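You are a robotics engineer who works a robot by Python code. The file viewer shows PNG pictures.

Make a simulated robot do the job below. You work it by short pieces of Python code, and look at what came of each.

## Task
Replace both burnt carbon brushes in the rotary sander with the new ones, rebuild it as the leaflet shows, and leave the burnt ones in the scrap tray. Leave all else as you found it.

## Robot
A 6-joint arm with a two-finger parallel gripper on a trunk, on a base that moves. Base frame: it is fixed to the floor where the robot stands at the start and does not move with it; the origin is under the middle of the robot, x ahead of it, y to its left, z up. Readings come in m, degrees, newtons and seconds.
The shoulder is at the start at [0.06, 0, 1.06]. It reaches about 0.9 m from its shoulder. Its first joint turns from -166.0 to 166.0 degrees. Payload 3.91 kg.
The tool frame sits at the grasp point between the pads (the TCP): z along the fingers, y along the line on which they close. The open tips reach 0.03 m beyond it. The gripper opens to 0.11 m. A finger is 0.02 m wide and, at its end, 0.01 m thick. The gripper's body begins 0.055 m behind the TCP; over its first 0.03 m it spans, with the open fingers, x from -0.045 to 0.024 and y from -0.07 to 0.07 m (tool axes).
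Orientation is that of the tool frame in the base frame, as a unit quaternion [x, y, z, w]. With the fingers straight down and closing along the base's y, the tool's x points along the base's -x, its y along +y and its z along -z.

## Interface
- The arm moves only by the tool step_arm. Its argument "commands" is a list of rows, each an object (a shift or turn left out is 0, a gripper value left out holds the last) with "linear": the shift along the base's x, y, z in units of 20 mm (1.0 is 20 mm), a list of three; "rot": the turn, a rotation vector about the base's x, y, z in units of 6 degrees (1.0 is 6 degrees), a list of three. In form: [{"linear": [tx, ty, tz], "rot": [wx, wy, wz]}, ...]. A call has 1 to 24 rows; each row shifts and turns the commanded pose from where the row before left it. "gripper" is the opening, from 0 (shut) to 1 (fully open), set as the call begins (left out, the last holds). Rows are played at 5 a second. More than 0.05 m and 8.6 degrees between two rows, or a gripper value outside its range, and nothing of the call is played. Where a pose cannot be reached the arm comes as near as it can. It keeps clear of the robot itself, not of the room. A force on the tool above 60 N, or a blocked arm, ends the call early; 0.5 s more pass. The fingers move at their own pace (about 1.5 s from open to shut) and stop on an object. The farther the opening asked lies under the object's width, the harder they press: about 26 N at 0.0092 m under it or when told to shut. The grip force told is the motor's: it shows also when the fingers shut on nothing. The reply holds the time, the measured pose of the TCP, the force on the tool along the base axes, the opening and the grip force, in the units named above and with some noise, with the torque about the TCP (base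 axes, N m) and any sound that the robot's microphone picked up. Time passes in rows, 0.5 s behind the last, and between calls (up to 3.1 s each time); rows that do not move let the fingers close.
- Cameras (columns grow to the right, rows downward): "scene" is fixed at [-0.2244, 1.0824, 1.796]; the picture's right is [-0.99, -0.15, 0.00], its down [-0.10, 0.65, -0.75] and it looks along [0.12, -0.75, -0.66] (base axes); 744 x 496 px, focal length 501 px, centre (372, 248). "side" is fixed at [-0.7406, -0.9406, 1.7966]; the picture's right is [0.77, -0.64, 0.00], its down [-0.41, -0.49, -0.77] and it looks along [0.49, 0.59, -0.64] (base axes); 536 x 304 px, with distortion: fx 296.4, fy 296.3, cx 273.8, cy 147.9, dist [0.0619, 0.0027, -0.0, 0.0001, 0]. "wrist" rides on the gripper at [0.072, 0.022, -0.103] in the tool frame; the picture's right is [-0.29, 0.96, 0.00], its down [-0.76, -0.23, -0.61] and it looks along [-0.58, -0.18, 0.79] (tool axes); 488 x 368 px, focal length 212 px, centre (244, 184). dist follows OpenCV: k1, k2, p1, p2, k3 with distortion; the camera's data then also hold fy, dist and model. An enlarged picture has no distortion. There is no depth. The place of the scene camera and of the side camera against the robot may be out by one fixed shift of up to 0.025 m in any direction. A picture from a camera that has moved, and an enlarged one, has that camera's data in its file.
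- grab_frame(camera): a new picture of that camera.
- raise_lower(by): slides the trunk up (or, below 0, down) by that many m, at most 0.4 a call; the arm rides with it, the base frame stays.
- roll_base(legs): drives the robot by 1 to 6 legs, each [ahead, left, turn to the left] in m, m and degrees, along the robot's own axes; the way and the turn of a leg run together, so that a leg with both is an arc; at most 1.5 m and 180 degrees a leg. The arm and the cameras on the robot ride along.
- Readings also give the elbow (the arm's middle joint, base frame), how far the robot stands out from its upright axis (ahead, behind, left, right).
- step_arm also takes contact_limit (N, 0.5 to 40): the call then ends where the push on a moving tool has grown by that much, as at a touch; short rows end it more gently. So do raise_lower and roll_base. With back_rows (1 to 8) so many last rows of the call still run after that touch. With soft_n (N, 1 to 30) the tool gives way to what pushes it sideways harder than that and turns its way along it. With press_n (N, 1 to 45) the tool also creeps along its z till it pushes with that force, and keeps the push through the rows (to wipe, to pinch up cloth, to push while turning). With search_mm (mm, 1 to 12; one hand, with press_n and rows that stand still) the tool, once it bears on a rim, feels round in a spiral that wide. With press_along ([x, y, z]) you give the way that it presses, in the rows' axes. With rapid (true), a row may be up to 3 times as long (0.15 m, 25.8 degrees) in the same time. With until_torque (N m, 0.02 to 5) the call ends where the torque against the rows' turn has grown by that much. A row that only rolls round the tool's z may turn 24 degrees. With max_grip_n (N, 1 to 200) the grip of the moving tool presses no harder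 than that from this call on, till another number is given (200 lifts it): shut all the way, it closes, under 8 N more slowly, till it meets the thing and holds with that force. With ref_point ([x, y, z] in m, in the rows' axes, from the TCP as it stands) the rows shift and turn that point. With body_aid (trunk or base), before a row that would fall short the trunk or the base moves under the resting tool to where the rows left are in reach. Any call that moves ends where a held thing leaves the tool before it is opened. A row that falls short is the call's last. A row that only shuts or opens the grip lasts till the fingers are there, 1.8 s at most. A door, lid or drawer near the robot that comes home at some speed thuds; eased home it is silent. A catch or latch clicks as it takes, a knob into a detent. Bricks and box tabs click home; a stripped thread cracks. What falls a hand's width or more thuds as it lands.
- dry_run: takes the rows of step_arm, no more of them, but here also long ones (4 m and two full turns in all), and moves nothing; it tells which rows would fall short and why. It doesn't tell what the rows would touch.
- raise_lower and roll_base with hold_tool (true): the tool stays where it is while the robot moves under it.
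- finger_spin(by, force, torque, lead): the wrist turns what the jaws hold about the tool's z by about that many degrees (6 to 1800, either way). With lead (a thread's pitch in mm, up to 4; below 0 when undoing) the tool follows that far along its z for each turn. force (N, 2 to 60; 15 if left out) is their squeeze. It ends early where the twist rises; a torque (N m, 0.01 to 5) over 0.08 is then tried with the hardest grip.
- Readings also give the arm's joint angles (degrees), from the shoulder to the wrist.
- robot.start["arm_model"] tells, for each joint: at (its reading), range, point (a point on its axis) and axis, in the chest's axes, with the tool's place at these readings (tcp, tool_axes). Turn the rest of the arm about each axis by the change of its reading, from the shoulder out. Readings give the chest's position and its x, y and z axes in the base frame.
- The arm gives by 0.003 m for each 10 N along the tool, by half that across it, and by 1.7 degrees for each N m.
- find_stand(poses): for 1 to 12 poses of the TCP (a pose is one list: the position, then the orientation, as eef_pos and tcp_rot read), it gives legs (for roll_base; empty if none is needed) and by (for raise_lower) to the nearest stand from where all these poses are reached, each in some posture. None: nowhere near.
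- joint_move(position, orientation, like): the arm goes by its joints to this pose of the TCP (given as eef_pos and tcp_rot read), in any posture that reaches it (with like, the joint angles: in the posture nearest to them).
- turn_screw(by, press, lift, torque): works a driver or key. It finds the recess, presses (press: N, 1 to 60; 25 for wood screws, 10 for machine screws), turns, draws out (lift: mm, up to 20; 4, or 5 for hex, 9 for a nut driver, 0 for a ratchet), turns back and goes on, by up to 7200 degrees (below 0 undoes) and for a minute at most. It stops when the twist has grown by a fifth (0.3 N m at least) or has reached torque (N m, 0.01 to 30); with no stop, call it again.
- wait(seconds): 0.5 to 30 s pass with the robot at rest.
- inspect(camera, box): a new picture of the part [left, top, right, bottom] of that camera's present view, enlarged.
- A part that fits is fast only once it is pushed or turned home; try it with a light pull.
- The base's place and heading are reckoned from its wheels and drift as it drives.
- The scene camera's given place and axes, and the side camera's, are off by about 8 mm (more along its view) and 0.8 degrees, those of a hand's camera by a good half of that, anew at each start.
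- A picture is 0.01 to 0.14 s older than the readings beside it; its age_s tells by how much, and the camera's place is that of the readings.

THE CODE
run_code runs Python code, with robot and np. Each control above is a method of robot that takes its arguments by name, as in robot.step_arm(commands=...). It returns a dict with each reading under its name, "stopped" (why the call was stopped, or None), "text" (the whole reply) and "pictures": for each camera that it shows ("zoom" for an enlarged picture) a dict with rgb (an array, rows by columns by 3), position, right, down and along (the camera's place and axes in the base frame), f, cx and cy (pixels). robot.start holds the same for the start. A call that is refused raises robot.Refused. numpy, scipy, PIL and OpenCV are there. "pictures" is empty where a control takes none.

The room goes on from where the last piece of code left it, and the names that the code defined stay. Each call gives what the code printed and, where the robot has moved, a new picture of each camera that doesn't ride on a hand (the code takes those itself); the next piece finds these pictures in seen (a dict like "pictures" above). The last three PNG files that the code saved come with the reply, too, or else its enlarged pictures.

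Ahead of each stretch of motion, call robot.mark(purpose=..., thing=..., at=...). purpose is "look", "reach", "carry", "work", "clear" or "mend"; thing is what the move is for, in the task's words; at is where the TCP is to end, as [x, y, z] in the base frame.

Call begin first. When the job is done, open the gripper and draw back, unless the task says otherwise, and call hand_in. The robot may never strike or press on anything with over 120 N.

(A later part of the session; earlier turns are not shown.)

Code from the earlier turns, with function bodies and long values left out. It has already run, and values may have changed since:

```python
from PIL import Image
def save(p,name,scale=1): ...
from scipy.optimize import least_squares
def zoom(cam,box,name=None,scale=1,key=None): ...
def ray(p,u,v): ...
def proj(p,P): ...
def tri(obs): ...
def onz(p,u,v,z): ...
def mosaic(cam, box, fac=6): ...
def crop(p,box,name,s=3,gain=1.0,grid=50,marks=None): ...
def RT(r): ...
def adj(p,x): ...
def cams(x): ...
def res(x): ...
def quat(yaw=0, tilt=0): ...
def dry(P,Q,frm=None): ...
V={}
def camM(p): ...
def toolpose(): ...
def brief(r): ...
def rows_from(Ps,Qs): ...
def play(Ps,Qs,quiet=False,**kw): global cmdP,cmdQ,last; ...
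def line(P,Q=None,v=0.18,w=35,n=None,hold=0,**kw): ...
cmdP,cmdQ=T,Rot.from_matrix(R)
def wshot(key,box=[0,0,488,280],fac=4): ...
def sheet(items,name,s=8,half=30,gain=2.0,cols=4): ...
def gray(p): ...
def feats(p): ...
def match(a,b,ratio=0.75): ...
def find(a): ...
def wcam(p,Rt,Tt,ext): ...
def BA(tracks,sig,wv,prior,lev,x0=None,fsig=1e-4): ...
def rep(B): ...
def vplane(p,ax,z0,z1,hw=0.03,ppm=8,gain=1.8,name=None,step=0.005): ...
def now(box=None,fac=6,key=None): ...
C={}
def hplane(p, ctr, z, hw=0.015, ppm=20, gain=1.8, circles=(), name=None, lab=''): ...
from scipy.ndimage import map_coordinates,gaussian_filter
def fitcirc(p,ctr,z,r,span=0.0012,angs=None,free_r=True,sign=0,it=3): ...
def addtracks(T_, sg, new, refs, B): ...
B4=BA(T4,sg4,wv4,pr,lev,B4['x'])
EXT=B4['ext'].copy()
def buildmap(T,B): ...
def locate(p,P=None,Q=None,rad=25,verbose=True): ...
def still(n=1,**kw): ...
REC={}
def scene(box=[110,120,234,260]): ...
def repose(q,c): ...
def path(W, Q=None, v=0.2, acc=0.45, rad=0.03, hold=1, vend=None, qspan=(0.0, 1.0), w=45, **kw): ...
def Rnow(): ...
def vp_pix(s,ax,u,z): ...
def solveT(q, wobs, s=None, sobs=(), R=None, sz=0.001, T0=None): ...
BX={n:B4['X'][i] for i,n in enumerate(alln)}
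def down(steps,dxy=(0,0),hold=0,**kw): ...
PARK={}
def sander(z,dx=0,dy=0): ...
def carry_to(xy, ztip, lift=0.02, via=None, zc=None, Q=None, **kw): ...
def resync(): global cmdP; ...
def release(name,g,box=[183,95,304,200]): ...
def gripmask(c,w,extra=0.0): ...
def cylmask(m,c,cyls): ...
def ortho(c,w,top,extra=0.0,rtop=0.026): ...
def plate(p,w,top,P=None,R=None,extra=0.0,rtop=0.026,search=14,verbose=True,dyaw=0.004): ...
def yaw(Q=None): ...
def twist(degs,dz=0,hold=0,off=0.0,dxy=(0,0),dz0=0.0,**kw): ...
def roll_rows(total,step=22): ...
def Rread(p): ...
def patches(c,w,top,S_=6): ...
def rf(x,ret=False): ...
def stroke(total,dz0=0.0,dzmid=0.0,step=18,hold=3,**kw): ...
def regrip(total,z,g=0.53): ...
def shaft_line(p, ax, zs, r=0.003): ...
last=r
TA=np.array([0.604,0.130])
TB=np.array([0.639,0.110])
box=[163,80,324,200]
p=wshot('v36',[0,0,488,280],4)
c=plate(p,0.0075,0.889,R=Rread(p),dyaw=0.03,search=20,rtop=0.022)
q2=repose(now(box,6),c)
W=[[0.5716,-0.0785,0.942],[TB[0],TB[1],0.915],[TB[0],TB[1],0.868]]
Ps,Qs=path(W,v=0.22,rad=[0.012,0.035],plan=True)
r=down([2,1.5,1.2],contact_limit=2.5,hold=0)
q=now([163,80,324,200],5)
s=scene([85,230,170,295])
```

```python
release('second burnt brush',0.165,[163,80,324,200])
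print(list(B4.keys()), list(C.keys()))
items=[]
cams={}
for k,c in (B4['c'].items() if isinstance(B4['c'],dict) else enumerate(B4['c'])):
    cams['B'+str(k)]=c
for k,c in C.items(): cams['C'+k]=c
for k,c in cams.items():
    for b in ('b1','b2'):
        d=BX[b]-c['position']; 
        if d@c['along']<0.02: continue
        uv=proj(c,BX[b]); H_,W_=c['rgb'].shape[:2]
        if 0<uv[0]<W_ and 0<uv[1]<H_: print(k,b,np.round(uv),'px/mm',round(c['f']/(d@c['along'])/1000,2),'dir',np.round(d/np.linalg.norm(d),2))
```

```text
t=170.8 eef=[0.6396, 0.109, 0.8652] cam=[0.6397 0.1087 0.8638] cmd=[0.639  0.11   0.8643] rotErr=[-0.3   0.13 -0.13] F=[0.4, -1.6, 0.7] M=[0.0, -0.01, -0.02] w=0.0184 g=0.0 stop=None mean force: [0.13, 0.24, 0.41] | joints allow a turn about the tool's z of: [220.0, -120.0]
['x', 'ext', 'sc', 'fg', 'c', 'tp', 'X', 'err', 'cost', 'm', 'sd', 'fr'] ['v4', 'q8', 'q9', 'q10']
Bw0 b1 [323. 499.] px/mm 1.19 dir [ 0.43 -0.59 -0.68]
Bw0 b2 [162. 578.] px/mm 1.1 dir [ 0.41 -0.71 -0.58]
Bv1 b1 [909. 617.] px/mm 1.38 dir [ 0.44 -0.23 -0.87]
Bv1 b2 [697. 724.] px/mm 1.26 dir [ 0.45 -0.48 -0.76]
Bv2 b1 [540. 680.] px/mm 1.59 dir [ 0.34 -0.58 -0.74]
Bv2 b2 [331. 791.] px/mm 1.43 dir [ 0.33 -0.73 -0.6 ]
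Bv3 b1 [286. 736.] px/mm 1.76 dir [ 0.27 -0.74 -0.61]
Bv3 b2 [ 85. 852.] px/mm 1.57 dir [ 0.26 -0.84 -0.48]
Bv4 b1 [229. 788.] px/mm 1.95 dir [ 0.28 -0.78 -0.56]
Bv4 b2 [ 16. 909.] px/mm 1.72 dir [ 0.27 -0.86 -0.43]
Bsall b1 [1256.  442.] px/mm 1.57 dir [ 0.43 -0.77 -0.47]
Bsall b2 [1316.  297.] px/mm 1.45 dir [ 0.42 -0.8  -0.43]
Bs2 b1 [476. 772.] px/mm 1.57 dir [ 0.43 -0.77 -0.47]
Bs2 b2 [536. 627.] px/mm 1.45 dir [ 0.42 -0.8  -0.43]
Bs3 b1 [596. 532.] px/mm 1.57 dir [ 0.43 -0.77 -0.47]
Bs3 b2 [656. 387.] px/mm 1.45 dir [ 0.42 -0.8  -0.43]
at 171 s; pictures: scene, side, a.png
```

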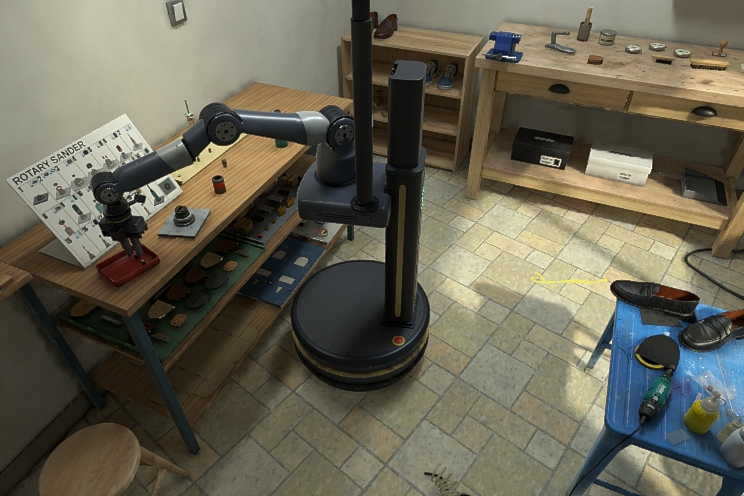

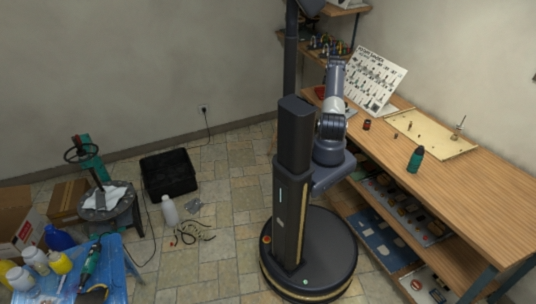

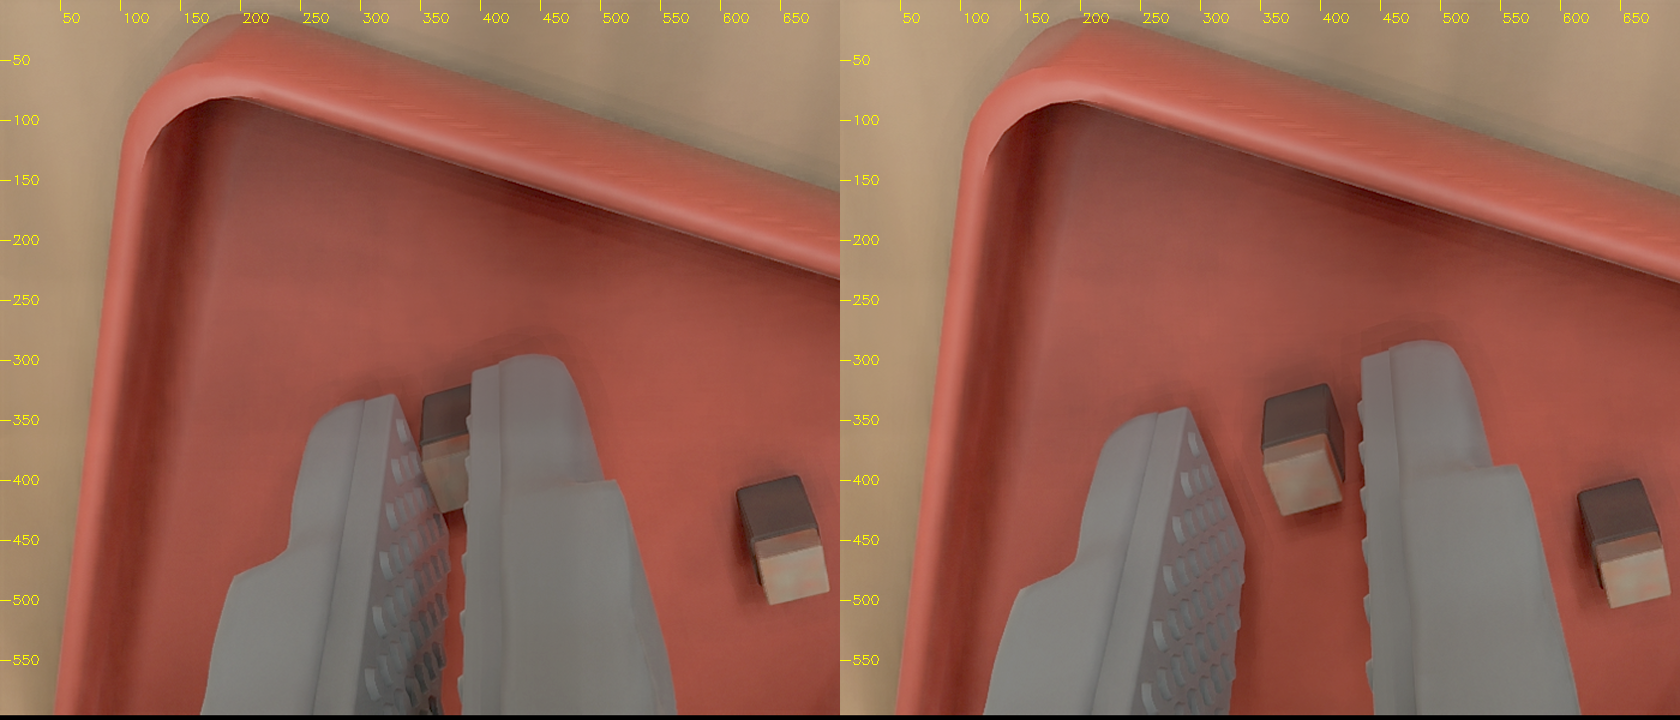

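```python
cams={}
for k,p in V.items():
    if k[0] in 'vq' and 'cmd' in p:
        P_,Q_=p['cmd']; c=wcam(p,Q_.as_matrix(),P_,EXT); cams[k]=c
for k,pp in PARK.items():
    cams['P'+k]=pp['img']
best={'b1':[],'b2':[]}
for k,c in cams.items():
    for b in ('b1','b2'):
        d=BX[b]-c['position']; 
        if d@c['along']<0.02: continue
        uv=proj(c,BX[b]); H_,W_=c['rgb'].shape[:2]
        if 0<uv[0]<W_ and 0<uv[1]<H_:
            s_=c['f']/(d@c['along'])/1000
            best[b].append((s_,k,uv)); 
            if s_>1.9: print(k,b,np.round(uv),'px/mm',round(s_,2),'dir',np.round(d/np.linalg.norm(d),2),'dist',round(np.linalg.norm(d),3))
```

```text
v4 b1 [229. 789.] px/mm 1.95 dir [ 0.28 -0.78 -0.56] dist 0.582
v5 b1 [227. 793.] px/mm 1.94 dir [ 0.28 -0.78 -0.56] dist 0.585
v8 b1 [633. 553.] px/mm 4.78 dir [ 0.28 -0.47 -0.84] dist 0.195
v8 b2 [ 86. 864.] px/mm 3.6 dir [ 0.27 -0.84 -0.48] dist 0.343
v14 b1 [ 46. 961.] px/mm 2.4 dir [ 0.31 -0.86 -0.41] dist 0.532
v25 b2 [404.  90.] px/mm 4.49 dir [ 0.04 -0.52 -0.85] dist 0.269
at 171 s; pictures: none, as the robot has not moved
```

```python
a=crop(cams['v8'],[633-50,553-50,633+50,553+40],None,7,1.8,grid=10)
b=crop(cams['v25'],[404-50,90-50,404+50,90+40],None,7,1.8,grid=10)
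Image.fromarray(np.hstack([a,b])).save('a.png')
off8=np.array([1.9,-3.5,-1.4])/1000; off25=np.array([1.9,-4.4,-0.5])/1000
print(V['v8']['cmd'][0],V['v25']['cmd'][0])
h1=hplane(cams['v8'],BX['b1'][:2]-off8[:2],BX['b1'][2]-off8[2],0.015,22,2.2,lab='b1')
h2=hplane(cams['v25'],BX['b2'][:2]-off25[:2],BX['b2'][2]-off25[2],0.015,22,2.2,lab='b2')
Image.fromarray(np.hstack([h1,h2])).save('b.png')
hplane(cams['v25'],BX['b2'][:2]-off25[:2],0.838,0.06,7,1.8,name='c.png')
```

```text
[ 0.682  -0.4291  0.909 ] [ 0.7793 -0.6156  1.0135]
at 171 s; pictures: a.png, b.png, c.png
```

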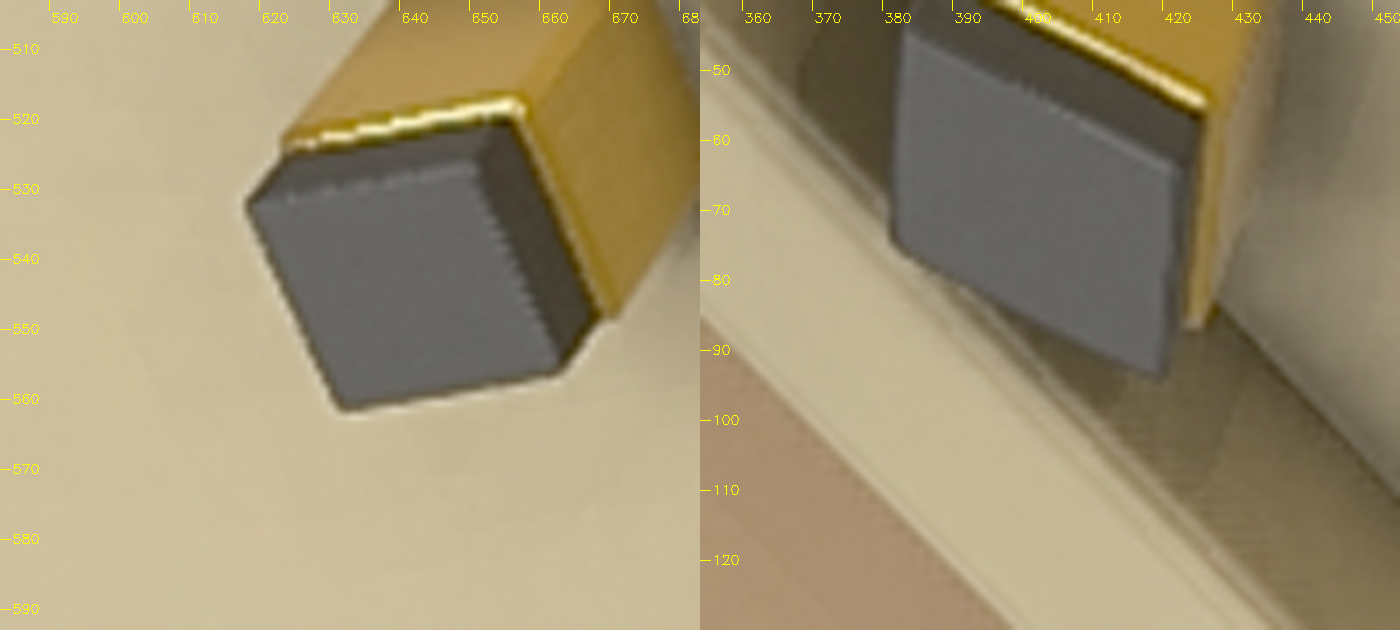

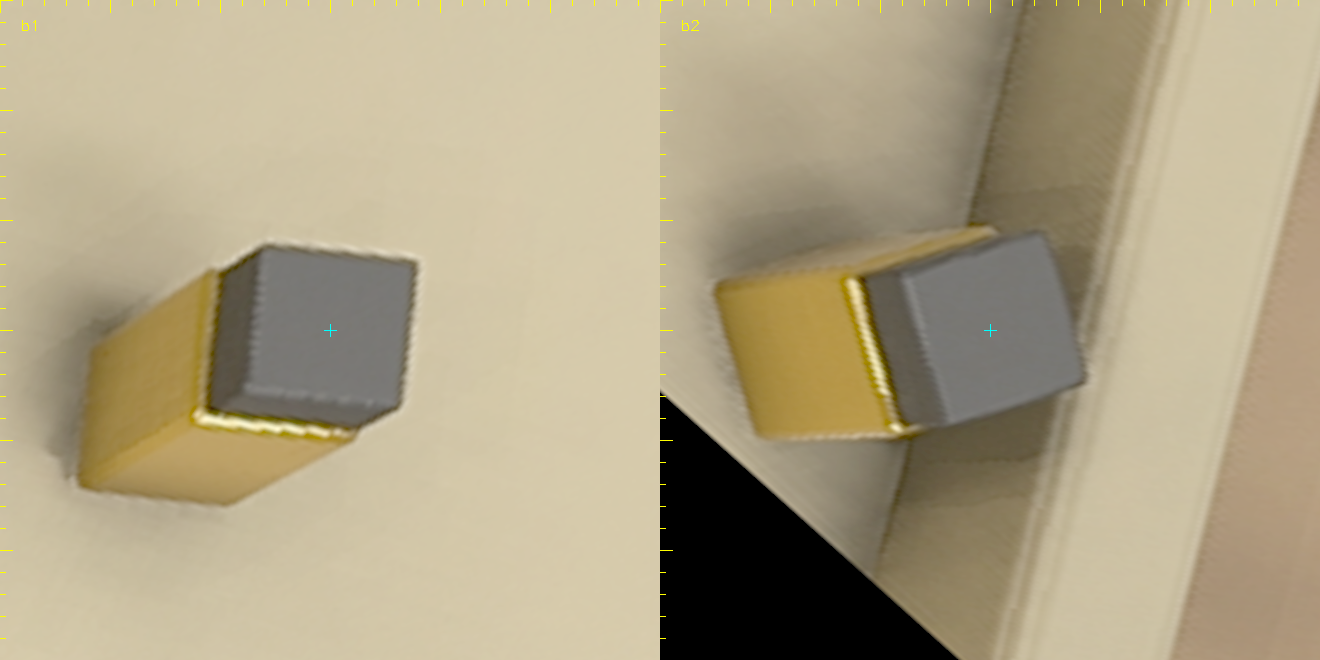

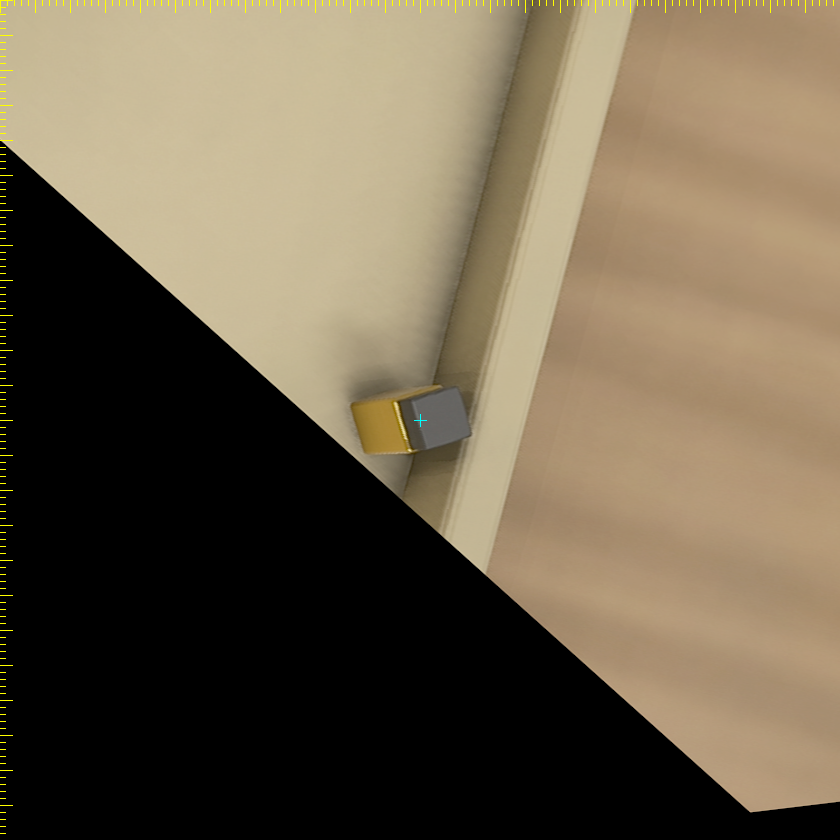

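```python
def fitrect(p,ctr,z,ang,a,b,span=0.0006,it=3,sides=(0,1,2,3),sig=0.7):
    # rectangle with half sides a (along ang) and b
    g=gaussian_filter(p['rgb'].astype(float),(sig,sig,0)); v=np.array([ctr[0],ctr[1],np.radians(ang),a,b])
    for k in range(it):
        E=[];Sd=[];Wt=[]
        for s_ in sides:
            th=v[2]+s_*np.pi/2; n=np.array([np.cos(th),np.sin(th)]); t=np.array([-n[1],n[0]]); h=v[3+s_%2]; l=v[3+(s_+1)%2]
            us=np.linspace(-0.75*l,0.75*l,15); ts=np.linspace(-span,span,41)
            P=v[:2]+us[:,None,None]*t+(h+ts)[None,:,None]*n; P=np.concatenate([P,np.full(P.shape[:2]+(1,),z)],-1)
            uv=proj(p,P)-0.5; S=np.stack([map_coordinates(g[...,ch],[uv[...,1],uv[...,0]],order=1) for ch in range(3)],-1)
            G=np.linalg.norm(np.gradient(S,axis=1),axis=-1); j=G[:,1:-1].argmax(1)+1; i=np.arange(len(us)); a_,b_,c_=G[i,j-1],G[i,j],G[i,j+1]
            d=h+ts[j]+(ts[1]-ts[0])*np.clip(0.5*(a_-c_)/(a_-2*b_+c_-1e-9),-1,1)
            E+=list(v[:2]+us[:,None]*t+d[:,None]*n); Sd+=[s_]*len(us)
        E=np.array(E);Sd=np.array(Sd); v0=v.copy()
        def f(x):
            th=x[2]+Sd*np.pi/2; return np.r_[(((E-x[:2])*np.stack([np.cos(th),np.sin(th)],1)).sum(1)-x[3+Sd%2])*1000,(x[3:]-v0[3:])*20]
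        so=least_squares(f,v,loss='cauchy',f_scale=0.05,x_scale=[1e-3,1e-3,0.1,1e-3,1e-3]); v=so.x; span=max(span*0.6,0.0003)
    return dict(c=v[:2],ang=np.degrees(v[2]),a=v[3]*2000,b=v[4]*2000,res=float(np.median(np.abs(so.fun))))
def pr(d): print({k:np.round(v*1000 if k=='c' else v,2) for k,v in d.items()})
z1=BX['b1'][2]-off8[2]; c1=BX['b1'][:2]-off8[:2]
pr(fitrect(cams['v8'],c1+[0.0002,-0.0002],z1,-6,0.0034,0.0035))
z2=BX['b2'][2]-off25[2]; c2=BX['b2'][:2]-off25[:2]
pr(fitrect(cams['v25'],c2+[0.0002,-0.0002],z2,16,0.0035,0.0033))
q=now([203,120,324,200],6)
zt=cmdP[2]-0.0243
ims=[]
for ctr in (cmdP[:2],TA):
    ims.append(hplane(q,ctr,zt,0.010,30,2.0))
    pr(fitrect(q,ctr,zt,3.2,0.0036,0.0034,span=0.001))
Image.fromarray(np.hstack(ims)).save('a.png')
```

```text
{'c': array([ 664.59, -493.1 ]), 'ang': np.float64(-6.5), 'a': np.float64(6.85), 'b': np.float64(7.17), 'res': np.float64(0.04)}
{'c': array([ 704.03, -687.17]), 'ang': np.float64(17.84), 'a': np.float64(7.05), 'b': np.float64(6.84), 'res': np.float64(0.03)}
{'c': array([638.57, 110.07]), 'ang': np.float64(3.95), 'a': np.float64(7.08), 'b': np.float64(6.9), 'res': np.float64(0.02)}
{'c': array([604.05, 129.28]), 'ang': np.float64(3.75), 'a': np.float64(7.26), 'b': np.float64(7.33), 'res': np.float64(0.03)}
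at 171 s; pictures: a.png
```

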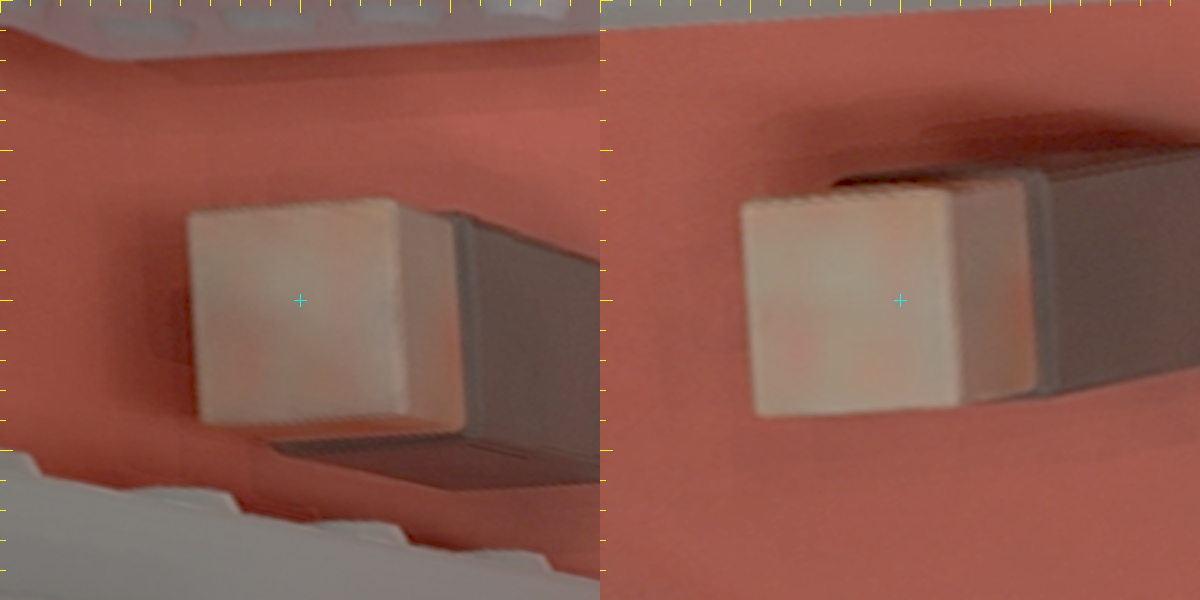

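```python
Q1=quat(-6.5)
tgt=np.array([0.6646,-0.4931,0.8705])
W=[[TB[0],TB[1],0.945],[0.612,-0.22,0.96],[tgt[0],tgt[1],0.935],tgt]
Ps,Qs=path(W,Q1,v=0.24,rad=[0.04,0.12,0.04],qspan=(0.08,0.85),plan=True)
for P_,Q_ in zip(Ps,Qs): print(np.round(P_,4),round(yaw(Q_),1))
print(robot.dry_run(commands=rows_from(Ps,Qs)[:24])['text'])
for yw in (107.8,):
    print(robot.dry_run(commands=rows_from([np.array([0.66,-0.4,0.95]),np.array([0.704,-0.687,0.92]),np.array([0.704,-0.687,0.868])],[cmdQ,quat(yw),quat(yw)]))['text'])
```

```text
[0.639  0.11   0.8736] 93.2
[0.639  0.11   0.8973] 93.2
[0.6388 0.1077 0.9175] 93.2
[0.6379 0.096  0.9321] 93.0
[0.6359 0.0715 0.943 ] 91.6
[0.6325 0.03   0.9486] 87.1
[ 0.6289 -0.0135  0.9506] 79.8
[ 0.6259 -0.0505  0.9523] 72.1
[ 0.6232 -0.0831  0.9538] 64.3
[ 0.6208 -0.1135  0.9551] 56.6
[ 0.6193 -0.1427  0.956 ] 48.8
[ 0.6188 -0.1715  0.9564] 41.1
[ 0.6193 -0.2006  0.9563] 33.3
[ 0.6208 -0.2304  0.9557] 25.5
[ 0.6235 -0.262   0.9545] 17.8
[ 0.6278 -0.2967  0.9525] 10.0
[ 0.6347 -0.3379  0.9492] 2.3
[ 0.6431 -0.3812  0.9452] -3.5
[ 0.6502 -0.4181  0.9419] -6.1
[ 0.656  -0.4484  0.9391] -6.5
[ 0.6604 -0.4715  0.9343] -6.5
[ 0.6632 -0.486   0.9225] -6.5
[ 0.6645 -0.4926  0.9033] -6.5
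[ 0.6646 -0.4931  0.8856] -6.5
[ 0.6646 -0.4931  0.8747] -6.5
[ 0.6646 -0.4931  0.8705] -6.5
every row is in reach
every row is in reach
at 171 s; pictures: scene, side
```

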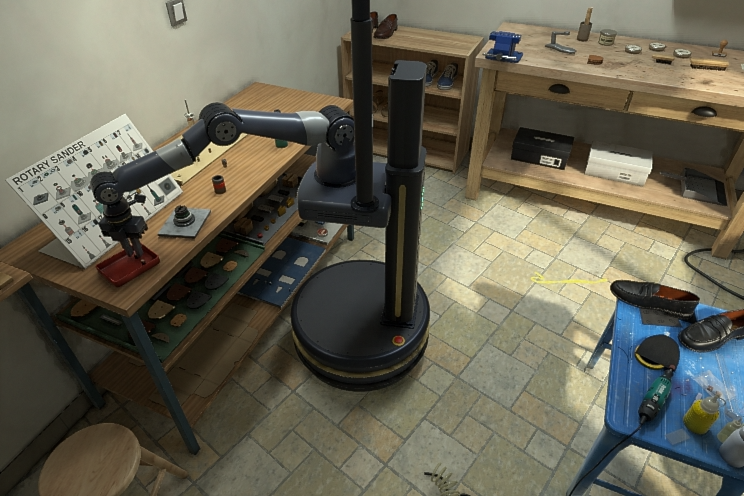

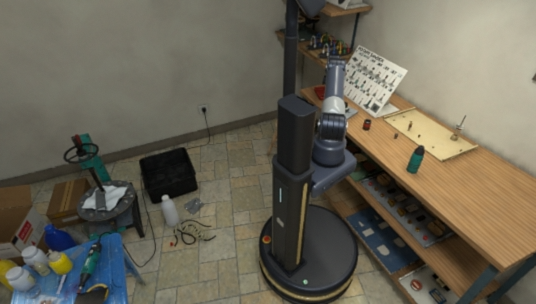

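```python
robot.mark(purpose='reach',thing='first new brush',at=[0.6646,-0.4931,0.868])
W=[[TB[0],TB[1],0.945],[0.612,-0.22,0.96],[tgt[0],tgt[1],0.935],[tgt[0],tgt[1],0.882]]
Ps,Qs=path(W,Q1,v=0.245,acc=0.55,rad=[0.04,0.12,0.04],qspan=(0.06,0.9),plan=True); print(len(Ps))
if len(Ps)<=24: play(Ps,Qs)
q=now([163,80,324,200],6,key='q37'); s=scene([170,120,250,200]); V['s37']=s
crop(q,[0,0,966,720],'a.png',1.1,1.8)
hplane(q,cmdP[:2],0.8436,0.012,30,2.0,name='b.png')
pr(fitrect(q,cmdP[:2],0.8436,-6.5,0.0034,0.0036,span=0.0012))
crop(s,[0,0,480,480],'c.png',2,1.6)
```

```text
23
t=176.3 eef=[0.6646, -0.4956, 0.8817] cam=[ 0.6641 -0.4956  0.8816] cmd=[ 0.6646 -0.4931  0.882 ] rotErr=[0.02 0.15 0.21] F=[-0.6, 0.3, -0.1] M=[0.0, 0.0, -0.01] w=0.0184 g=0.1 stop=None joints allow a turn about the tool's z of: [180.0, -160.0]
{'c': array([ 665.  , -492.06]), 'ang': np.float64(-6.46), 'a': np.float64(8.68), 'b': np.float64(8.32), 'res': np.float64(0.02)}
at 176 s; pictures: scene, side, a.png, b.png, c.png
```

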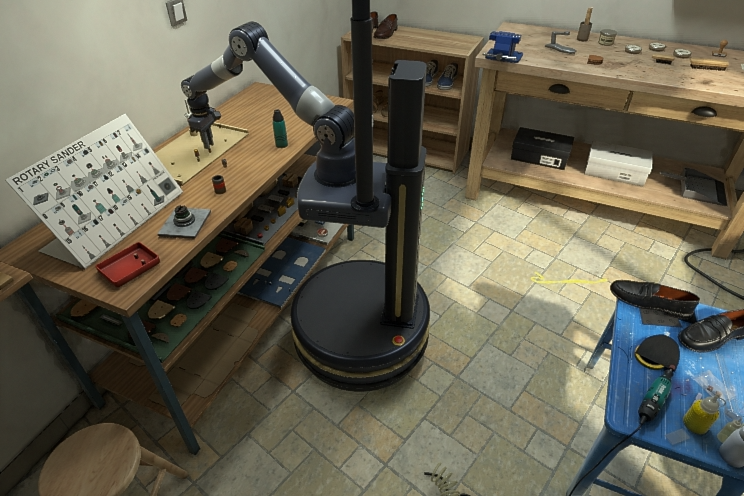

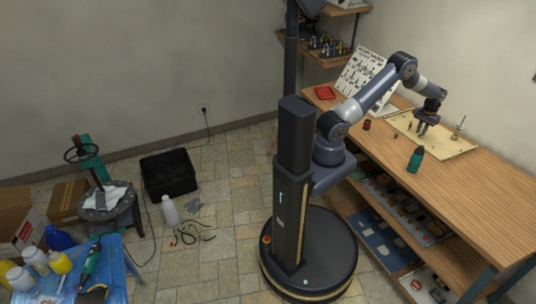

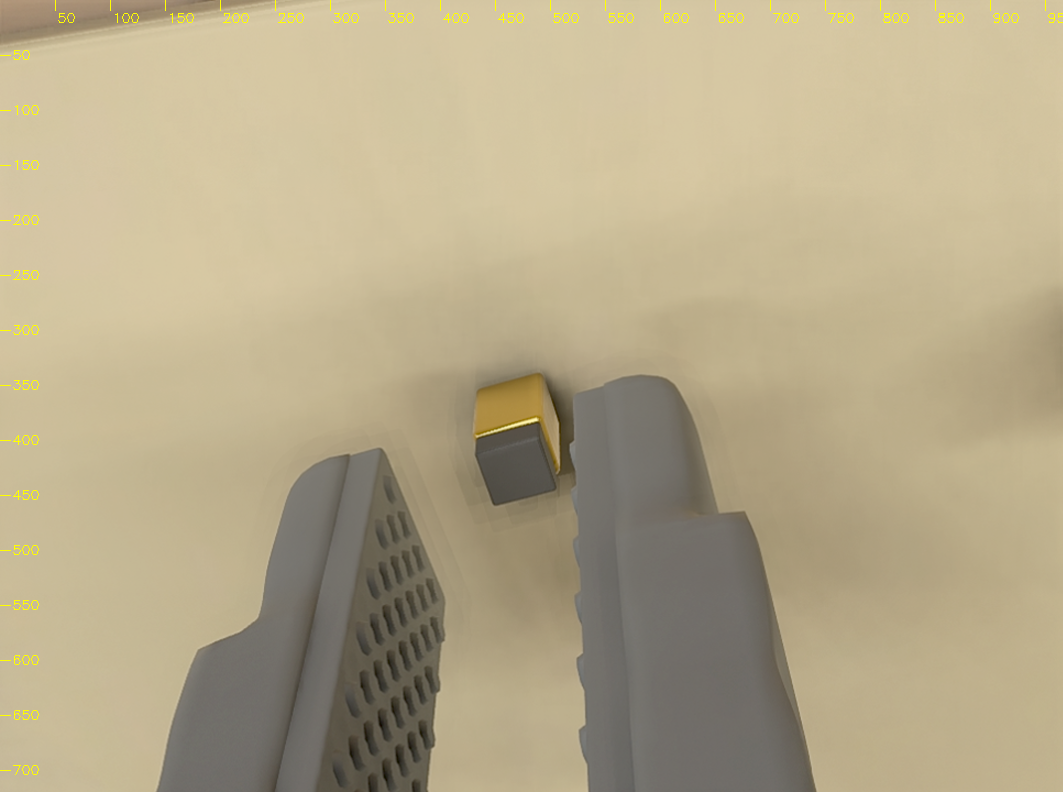

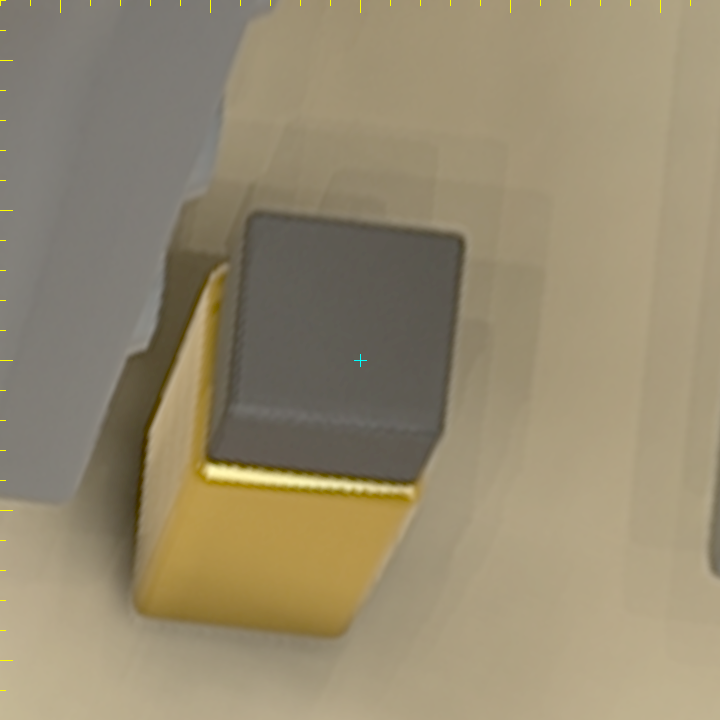

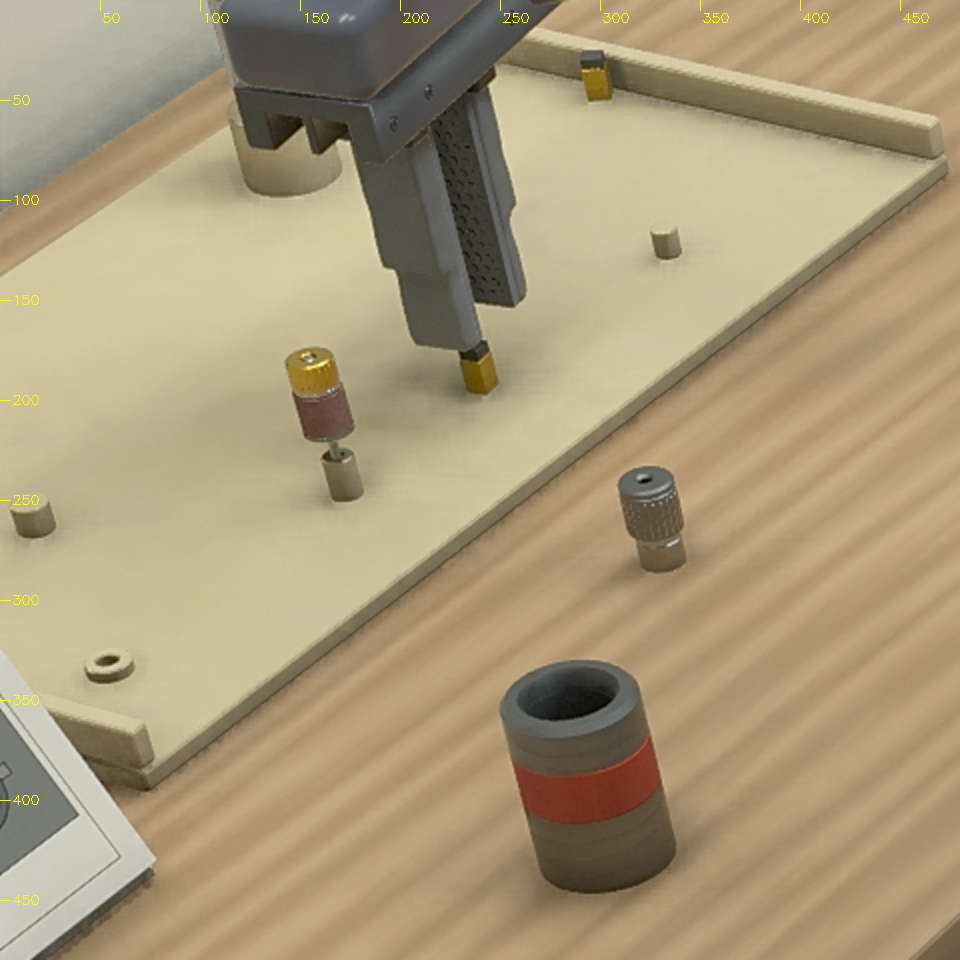

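```python
line(cmdP*[1,1,0]+[0.0012,0.0005,0.868],n=3)
q=now([163,80,324,200],6,key='q38'); s=scene([190,120,230,170]); V['s38']=s
crop(q,[0,0,966,720],'a.png',1.1,1.8)
ref=PARK['second burnt brush']['img']; Pr=PARK['second burnt brush']['cmd']
def toolview(q,P,Q,zt,hw=0.012,ppm=30,gain=2.0,lab=''):
    # top view in the tool's frame, at tool depth zt; up = -tool x
    c=wcam(q,quat(0).as_matrix(),np.zeros(3),EXT)
    return hplane(c,(0,0),-zt,hw,ppm,gain,lab=lab),c
h0,c0=toolview(ref,None,None,0.0243,lab='old'); h1,c1=toolview(q,None,None,0.0243,lab='new')
Image.fromarray(np.hstack([h0,h1])).save('b.png')
pr(fitrect(c0,(0,0),-0.0243,0,0.00345,0.00355,span=0.0006)); pr(fitrect(c1,(0,0),-0.0243,0,0.00345,0.00355,span=0.0006))
vplane(s,BX['b1'][:2],0.815,0.875,0.03,12,name='c.png')
```

```text
t=177.2 eef=[0.6652, -0.4941, 0.8695] cam=[ 0.6652 -0.4942  0.8682] cmd=[ 0.6658 -0.4926  0.868 ] rotErr=[0.02 0.24 0.3 ] F=[-0.6, 0.9, 0.3] M=[-0.02, -0.01, 0.02] w=0.0184 g=0.0 stop=None joints allow a turn about the tool's z of: [180.0, -160.0]
{'c': array([0.05, 0.45]), 'ang': np.float64(0.95), 'a': np.float64(6.89), 'b': np.float64(7.14), 'res': np.float64(0.02)}
{'c': array([-0.21, -0.07]), 'ang': np.float64(0.15), 'a': np.float64(6.76), 'b': np.float64(7.33), 'res': np.float64(0.01)}
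at 177 s; pictures: scene, side, a.png, b.png, c.png
```

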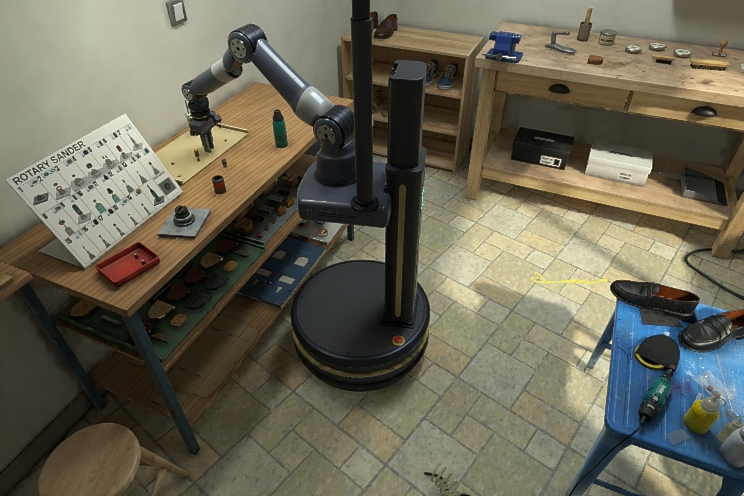

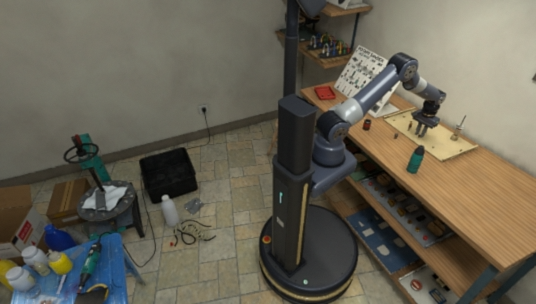

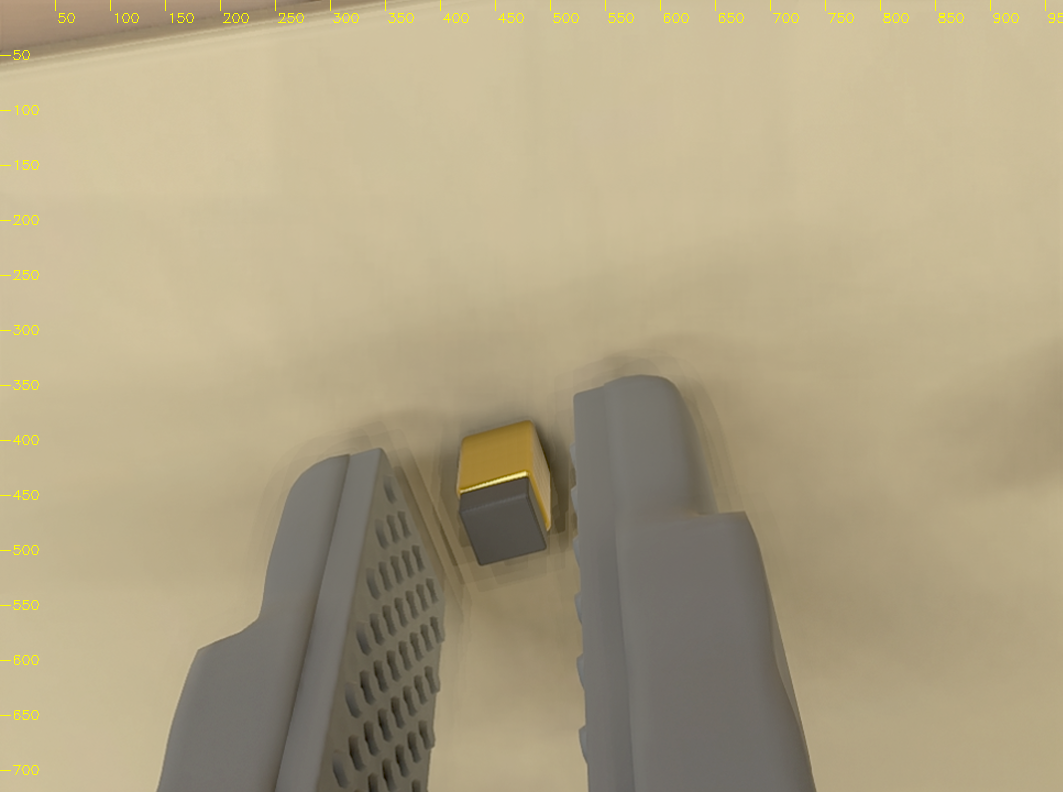

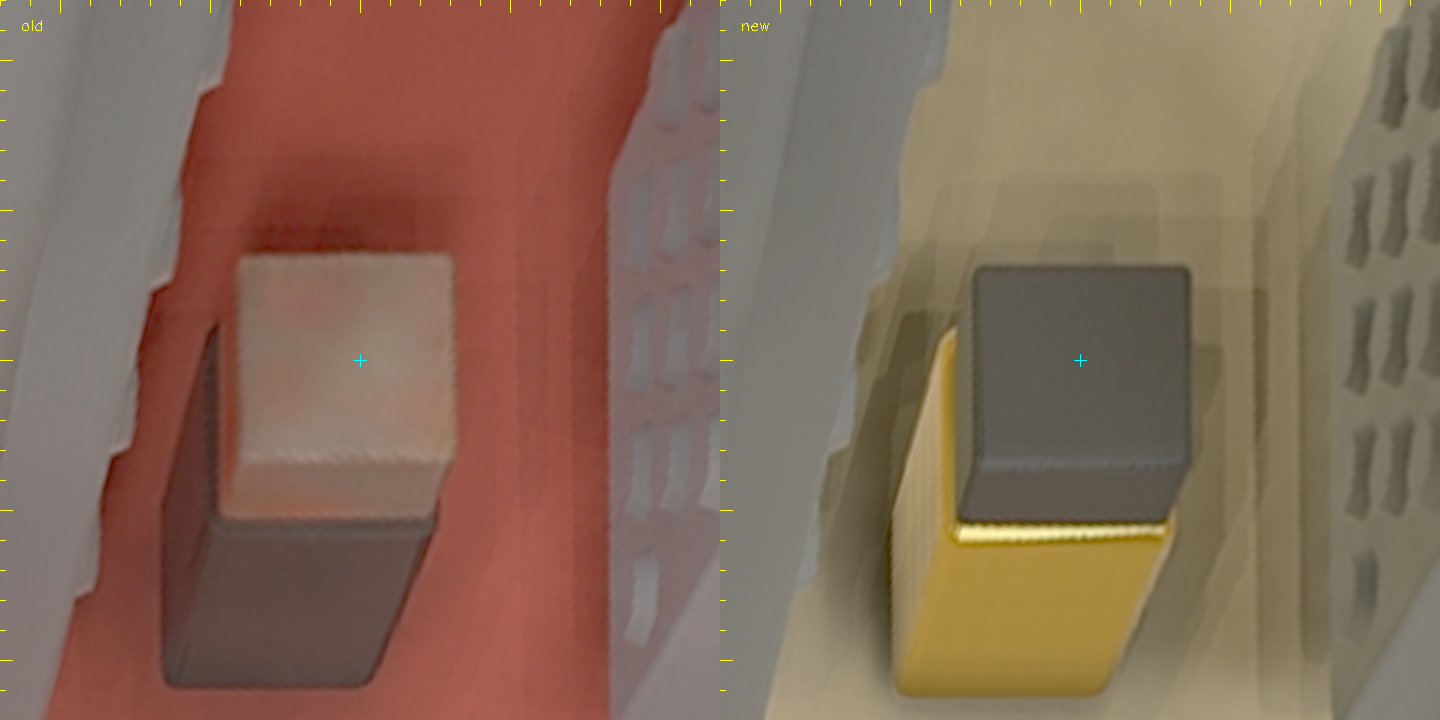

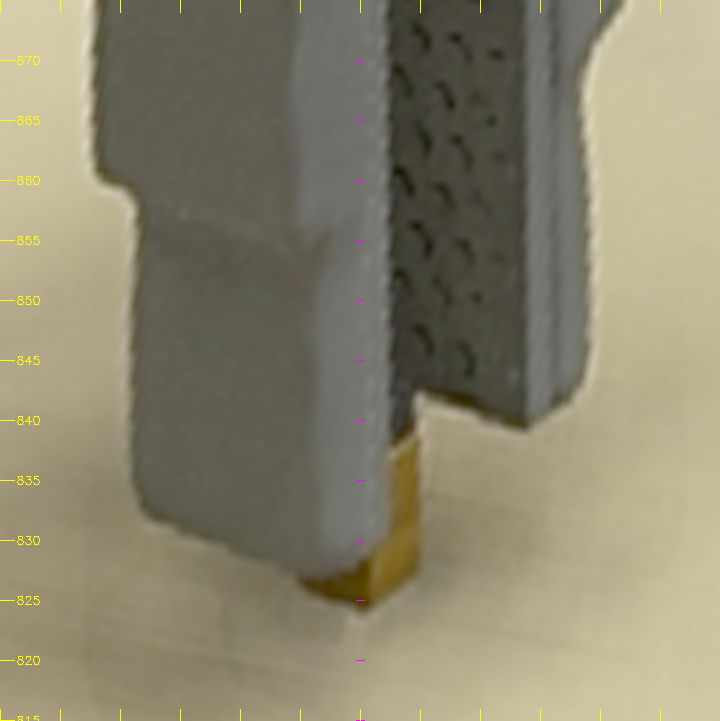

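```python
still(1,gripper=0.0,max_grip_n=20)
q=now([163,80,324,200],6,key='q39')
assert 0.006<last['width']<0.0085
robot.mark(purpose='carry',thing='first new brush',at=[0.5704,-0.0567,0.9151])
QS=quat(93.2)
W=[[cmdP[0],cmdP[1],0.945],[0.5704,-0.0567,0.955],[0.5704,-0.0567,0.929]]
Ps,Qs=path(W,QS,v=0.22,rad=[0.04,0.025],qspan=(0.06,0.92),plan=True); print(len(Ps))
assert len(Ps)<=24
play(Ps,Qs)
p=wshot('v40',[0,0,488,280],4)
c=plate(p,0.0075,0.889,R=Rread(p),dyaw=0.03,search=20,rtop=0.022)
q2=repose(now([163,80,324,200],6),c); V['q40']=q2; V['s40']=scene([160,170,210,235])
print('A ref',REC['A']['Tp'],REC['A_up']['Tp'],'B ref',REC['B']['Tp'],REC['B_up']['Tp'])
crop(q2,[0,0,966,720],'a.png',1.1,1.8)
Image.fromarray(np.hstack([vplane(REC['A_up']['s'],(0.5705,-0.0567),0.86,0.915,0.025,14),vplane(V['s40'],(0.5705,-0.0567),0.86,0.915,0.025,14)])).save('b.png')
Image.fromarray(np.hstack([toolview(REC['A_up']['img'],0,0,0.0243,lab='oldA')[0],toolview(q2,0,0,0.0243,lab='new')[0]])).save('c.png')
```

```text
t=178.2 eef=[0.6652, -0.4936, 0.8688] cam=[ 0.6657 -0.4942  0.8685] cmd=[ 0.6658 -0.4926  0.868 ] rotErr=[0.03 0.32 0.05] F=[-0.5, 0.5, 1.2] M=[-0.03, 0.03, 0.01] w=0.0072 g=19.7 stop=None mean force: [-0.1, -0.14, 0.43] | joints allow a turn about the tool's z of: [180.0, -160.0]
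22
t=183.7 eef=[0.5717, -0.0574, 0.9295] cam=[ 0.5714 -0.0578  0.9282] cmd=[ 0.5704 -0.0567  0.929 ] rotErr=[ 0.13  0.06 -0.21] F=[-0.6, -0.2, 0.0] M=[0.0, -0.02, 0.03] w=0.0072 g=19.3 stop=None joints allow a turn about the tool's z of: [230.0, -110.0]
plate: T [572.19 -57.11 925.99] dev [ 1.79 -0.41 -3.01] deg [ 0.04 -0.06 -0.91] n 168 rms 0.54 sd [0.11 0.1  0.06]
A ref [ 0.5711 -0.0575  0.9127] [ 0.5704 -0.0574  0.9256] B ref [ 0.5704 -0.0795  0.9131] [ 0.57   -0.0797  0.9281]
at 184 s; pictures: scene, side, a.png, b.png, c.png
```

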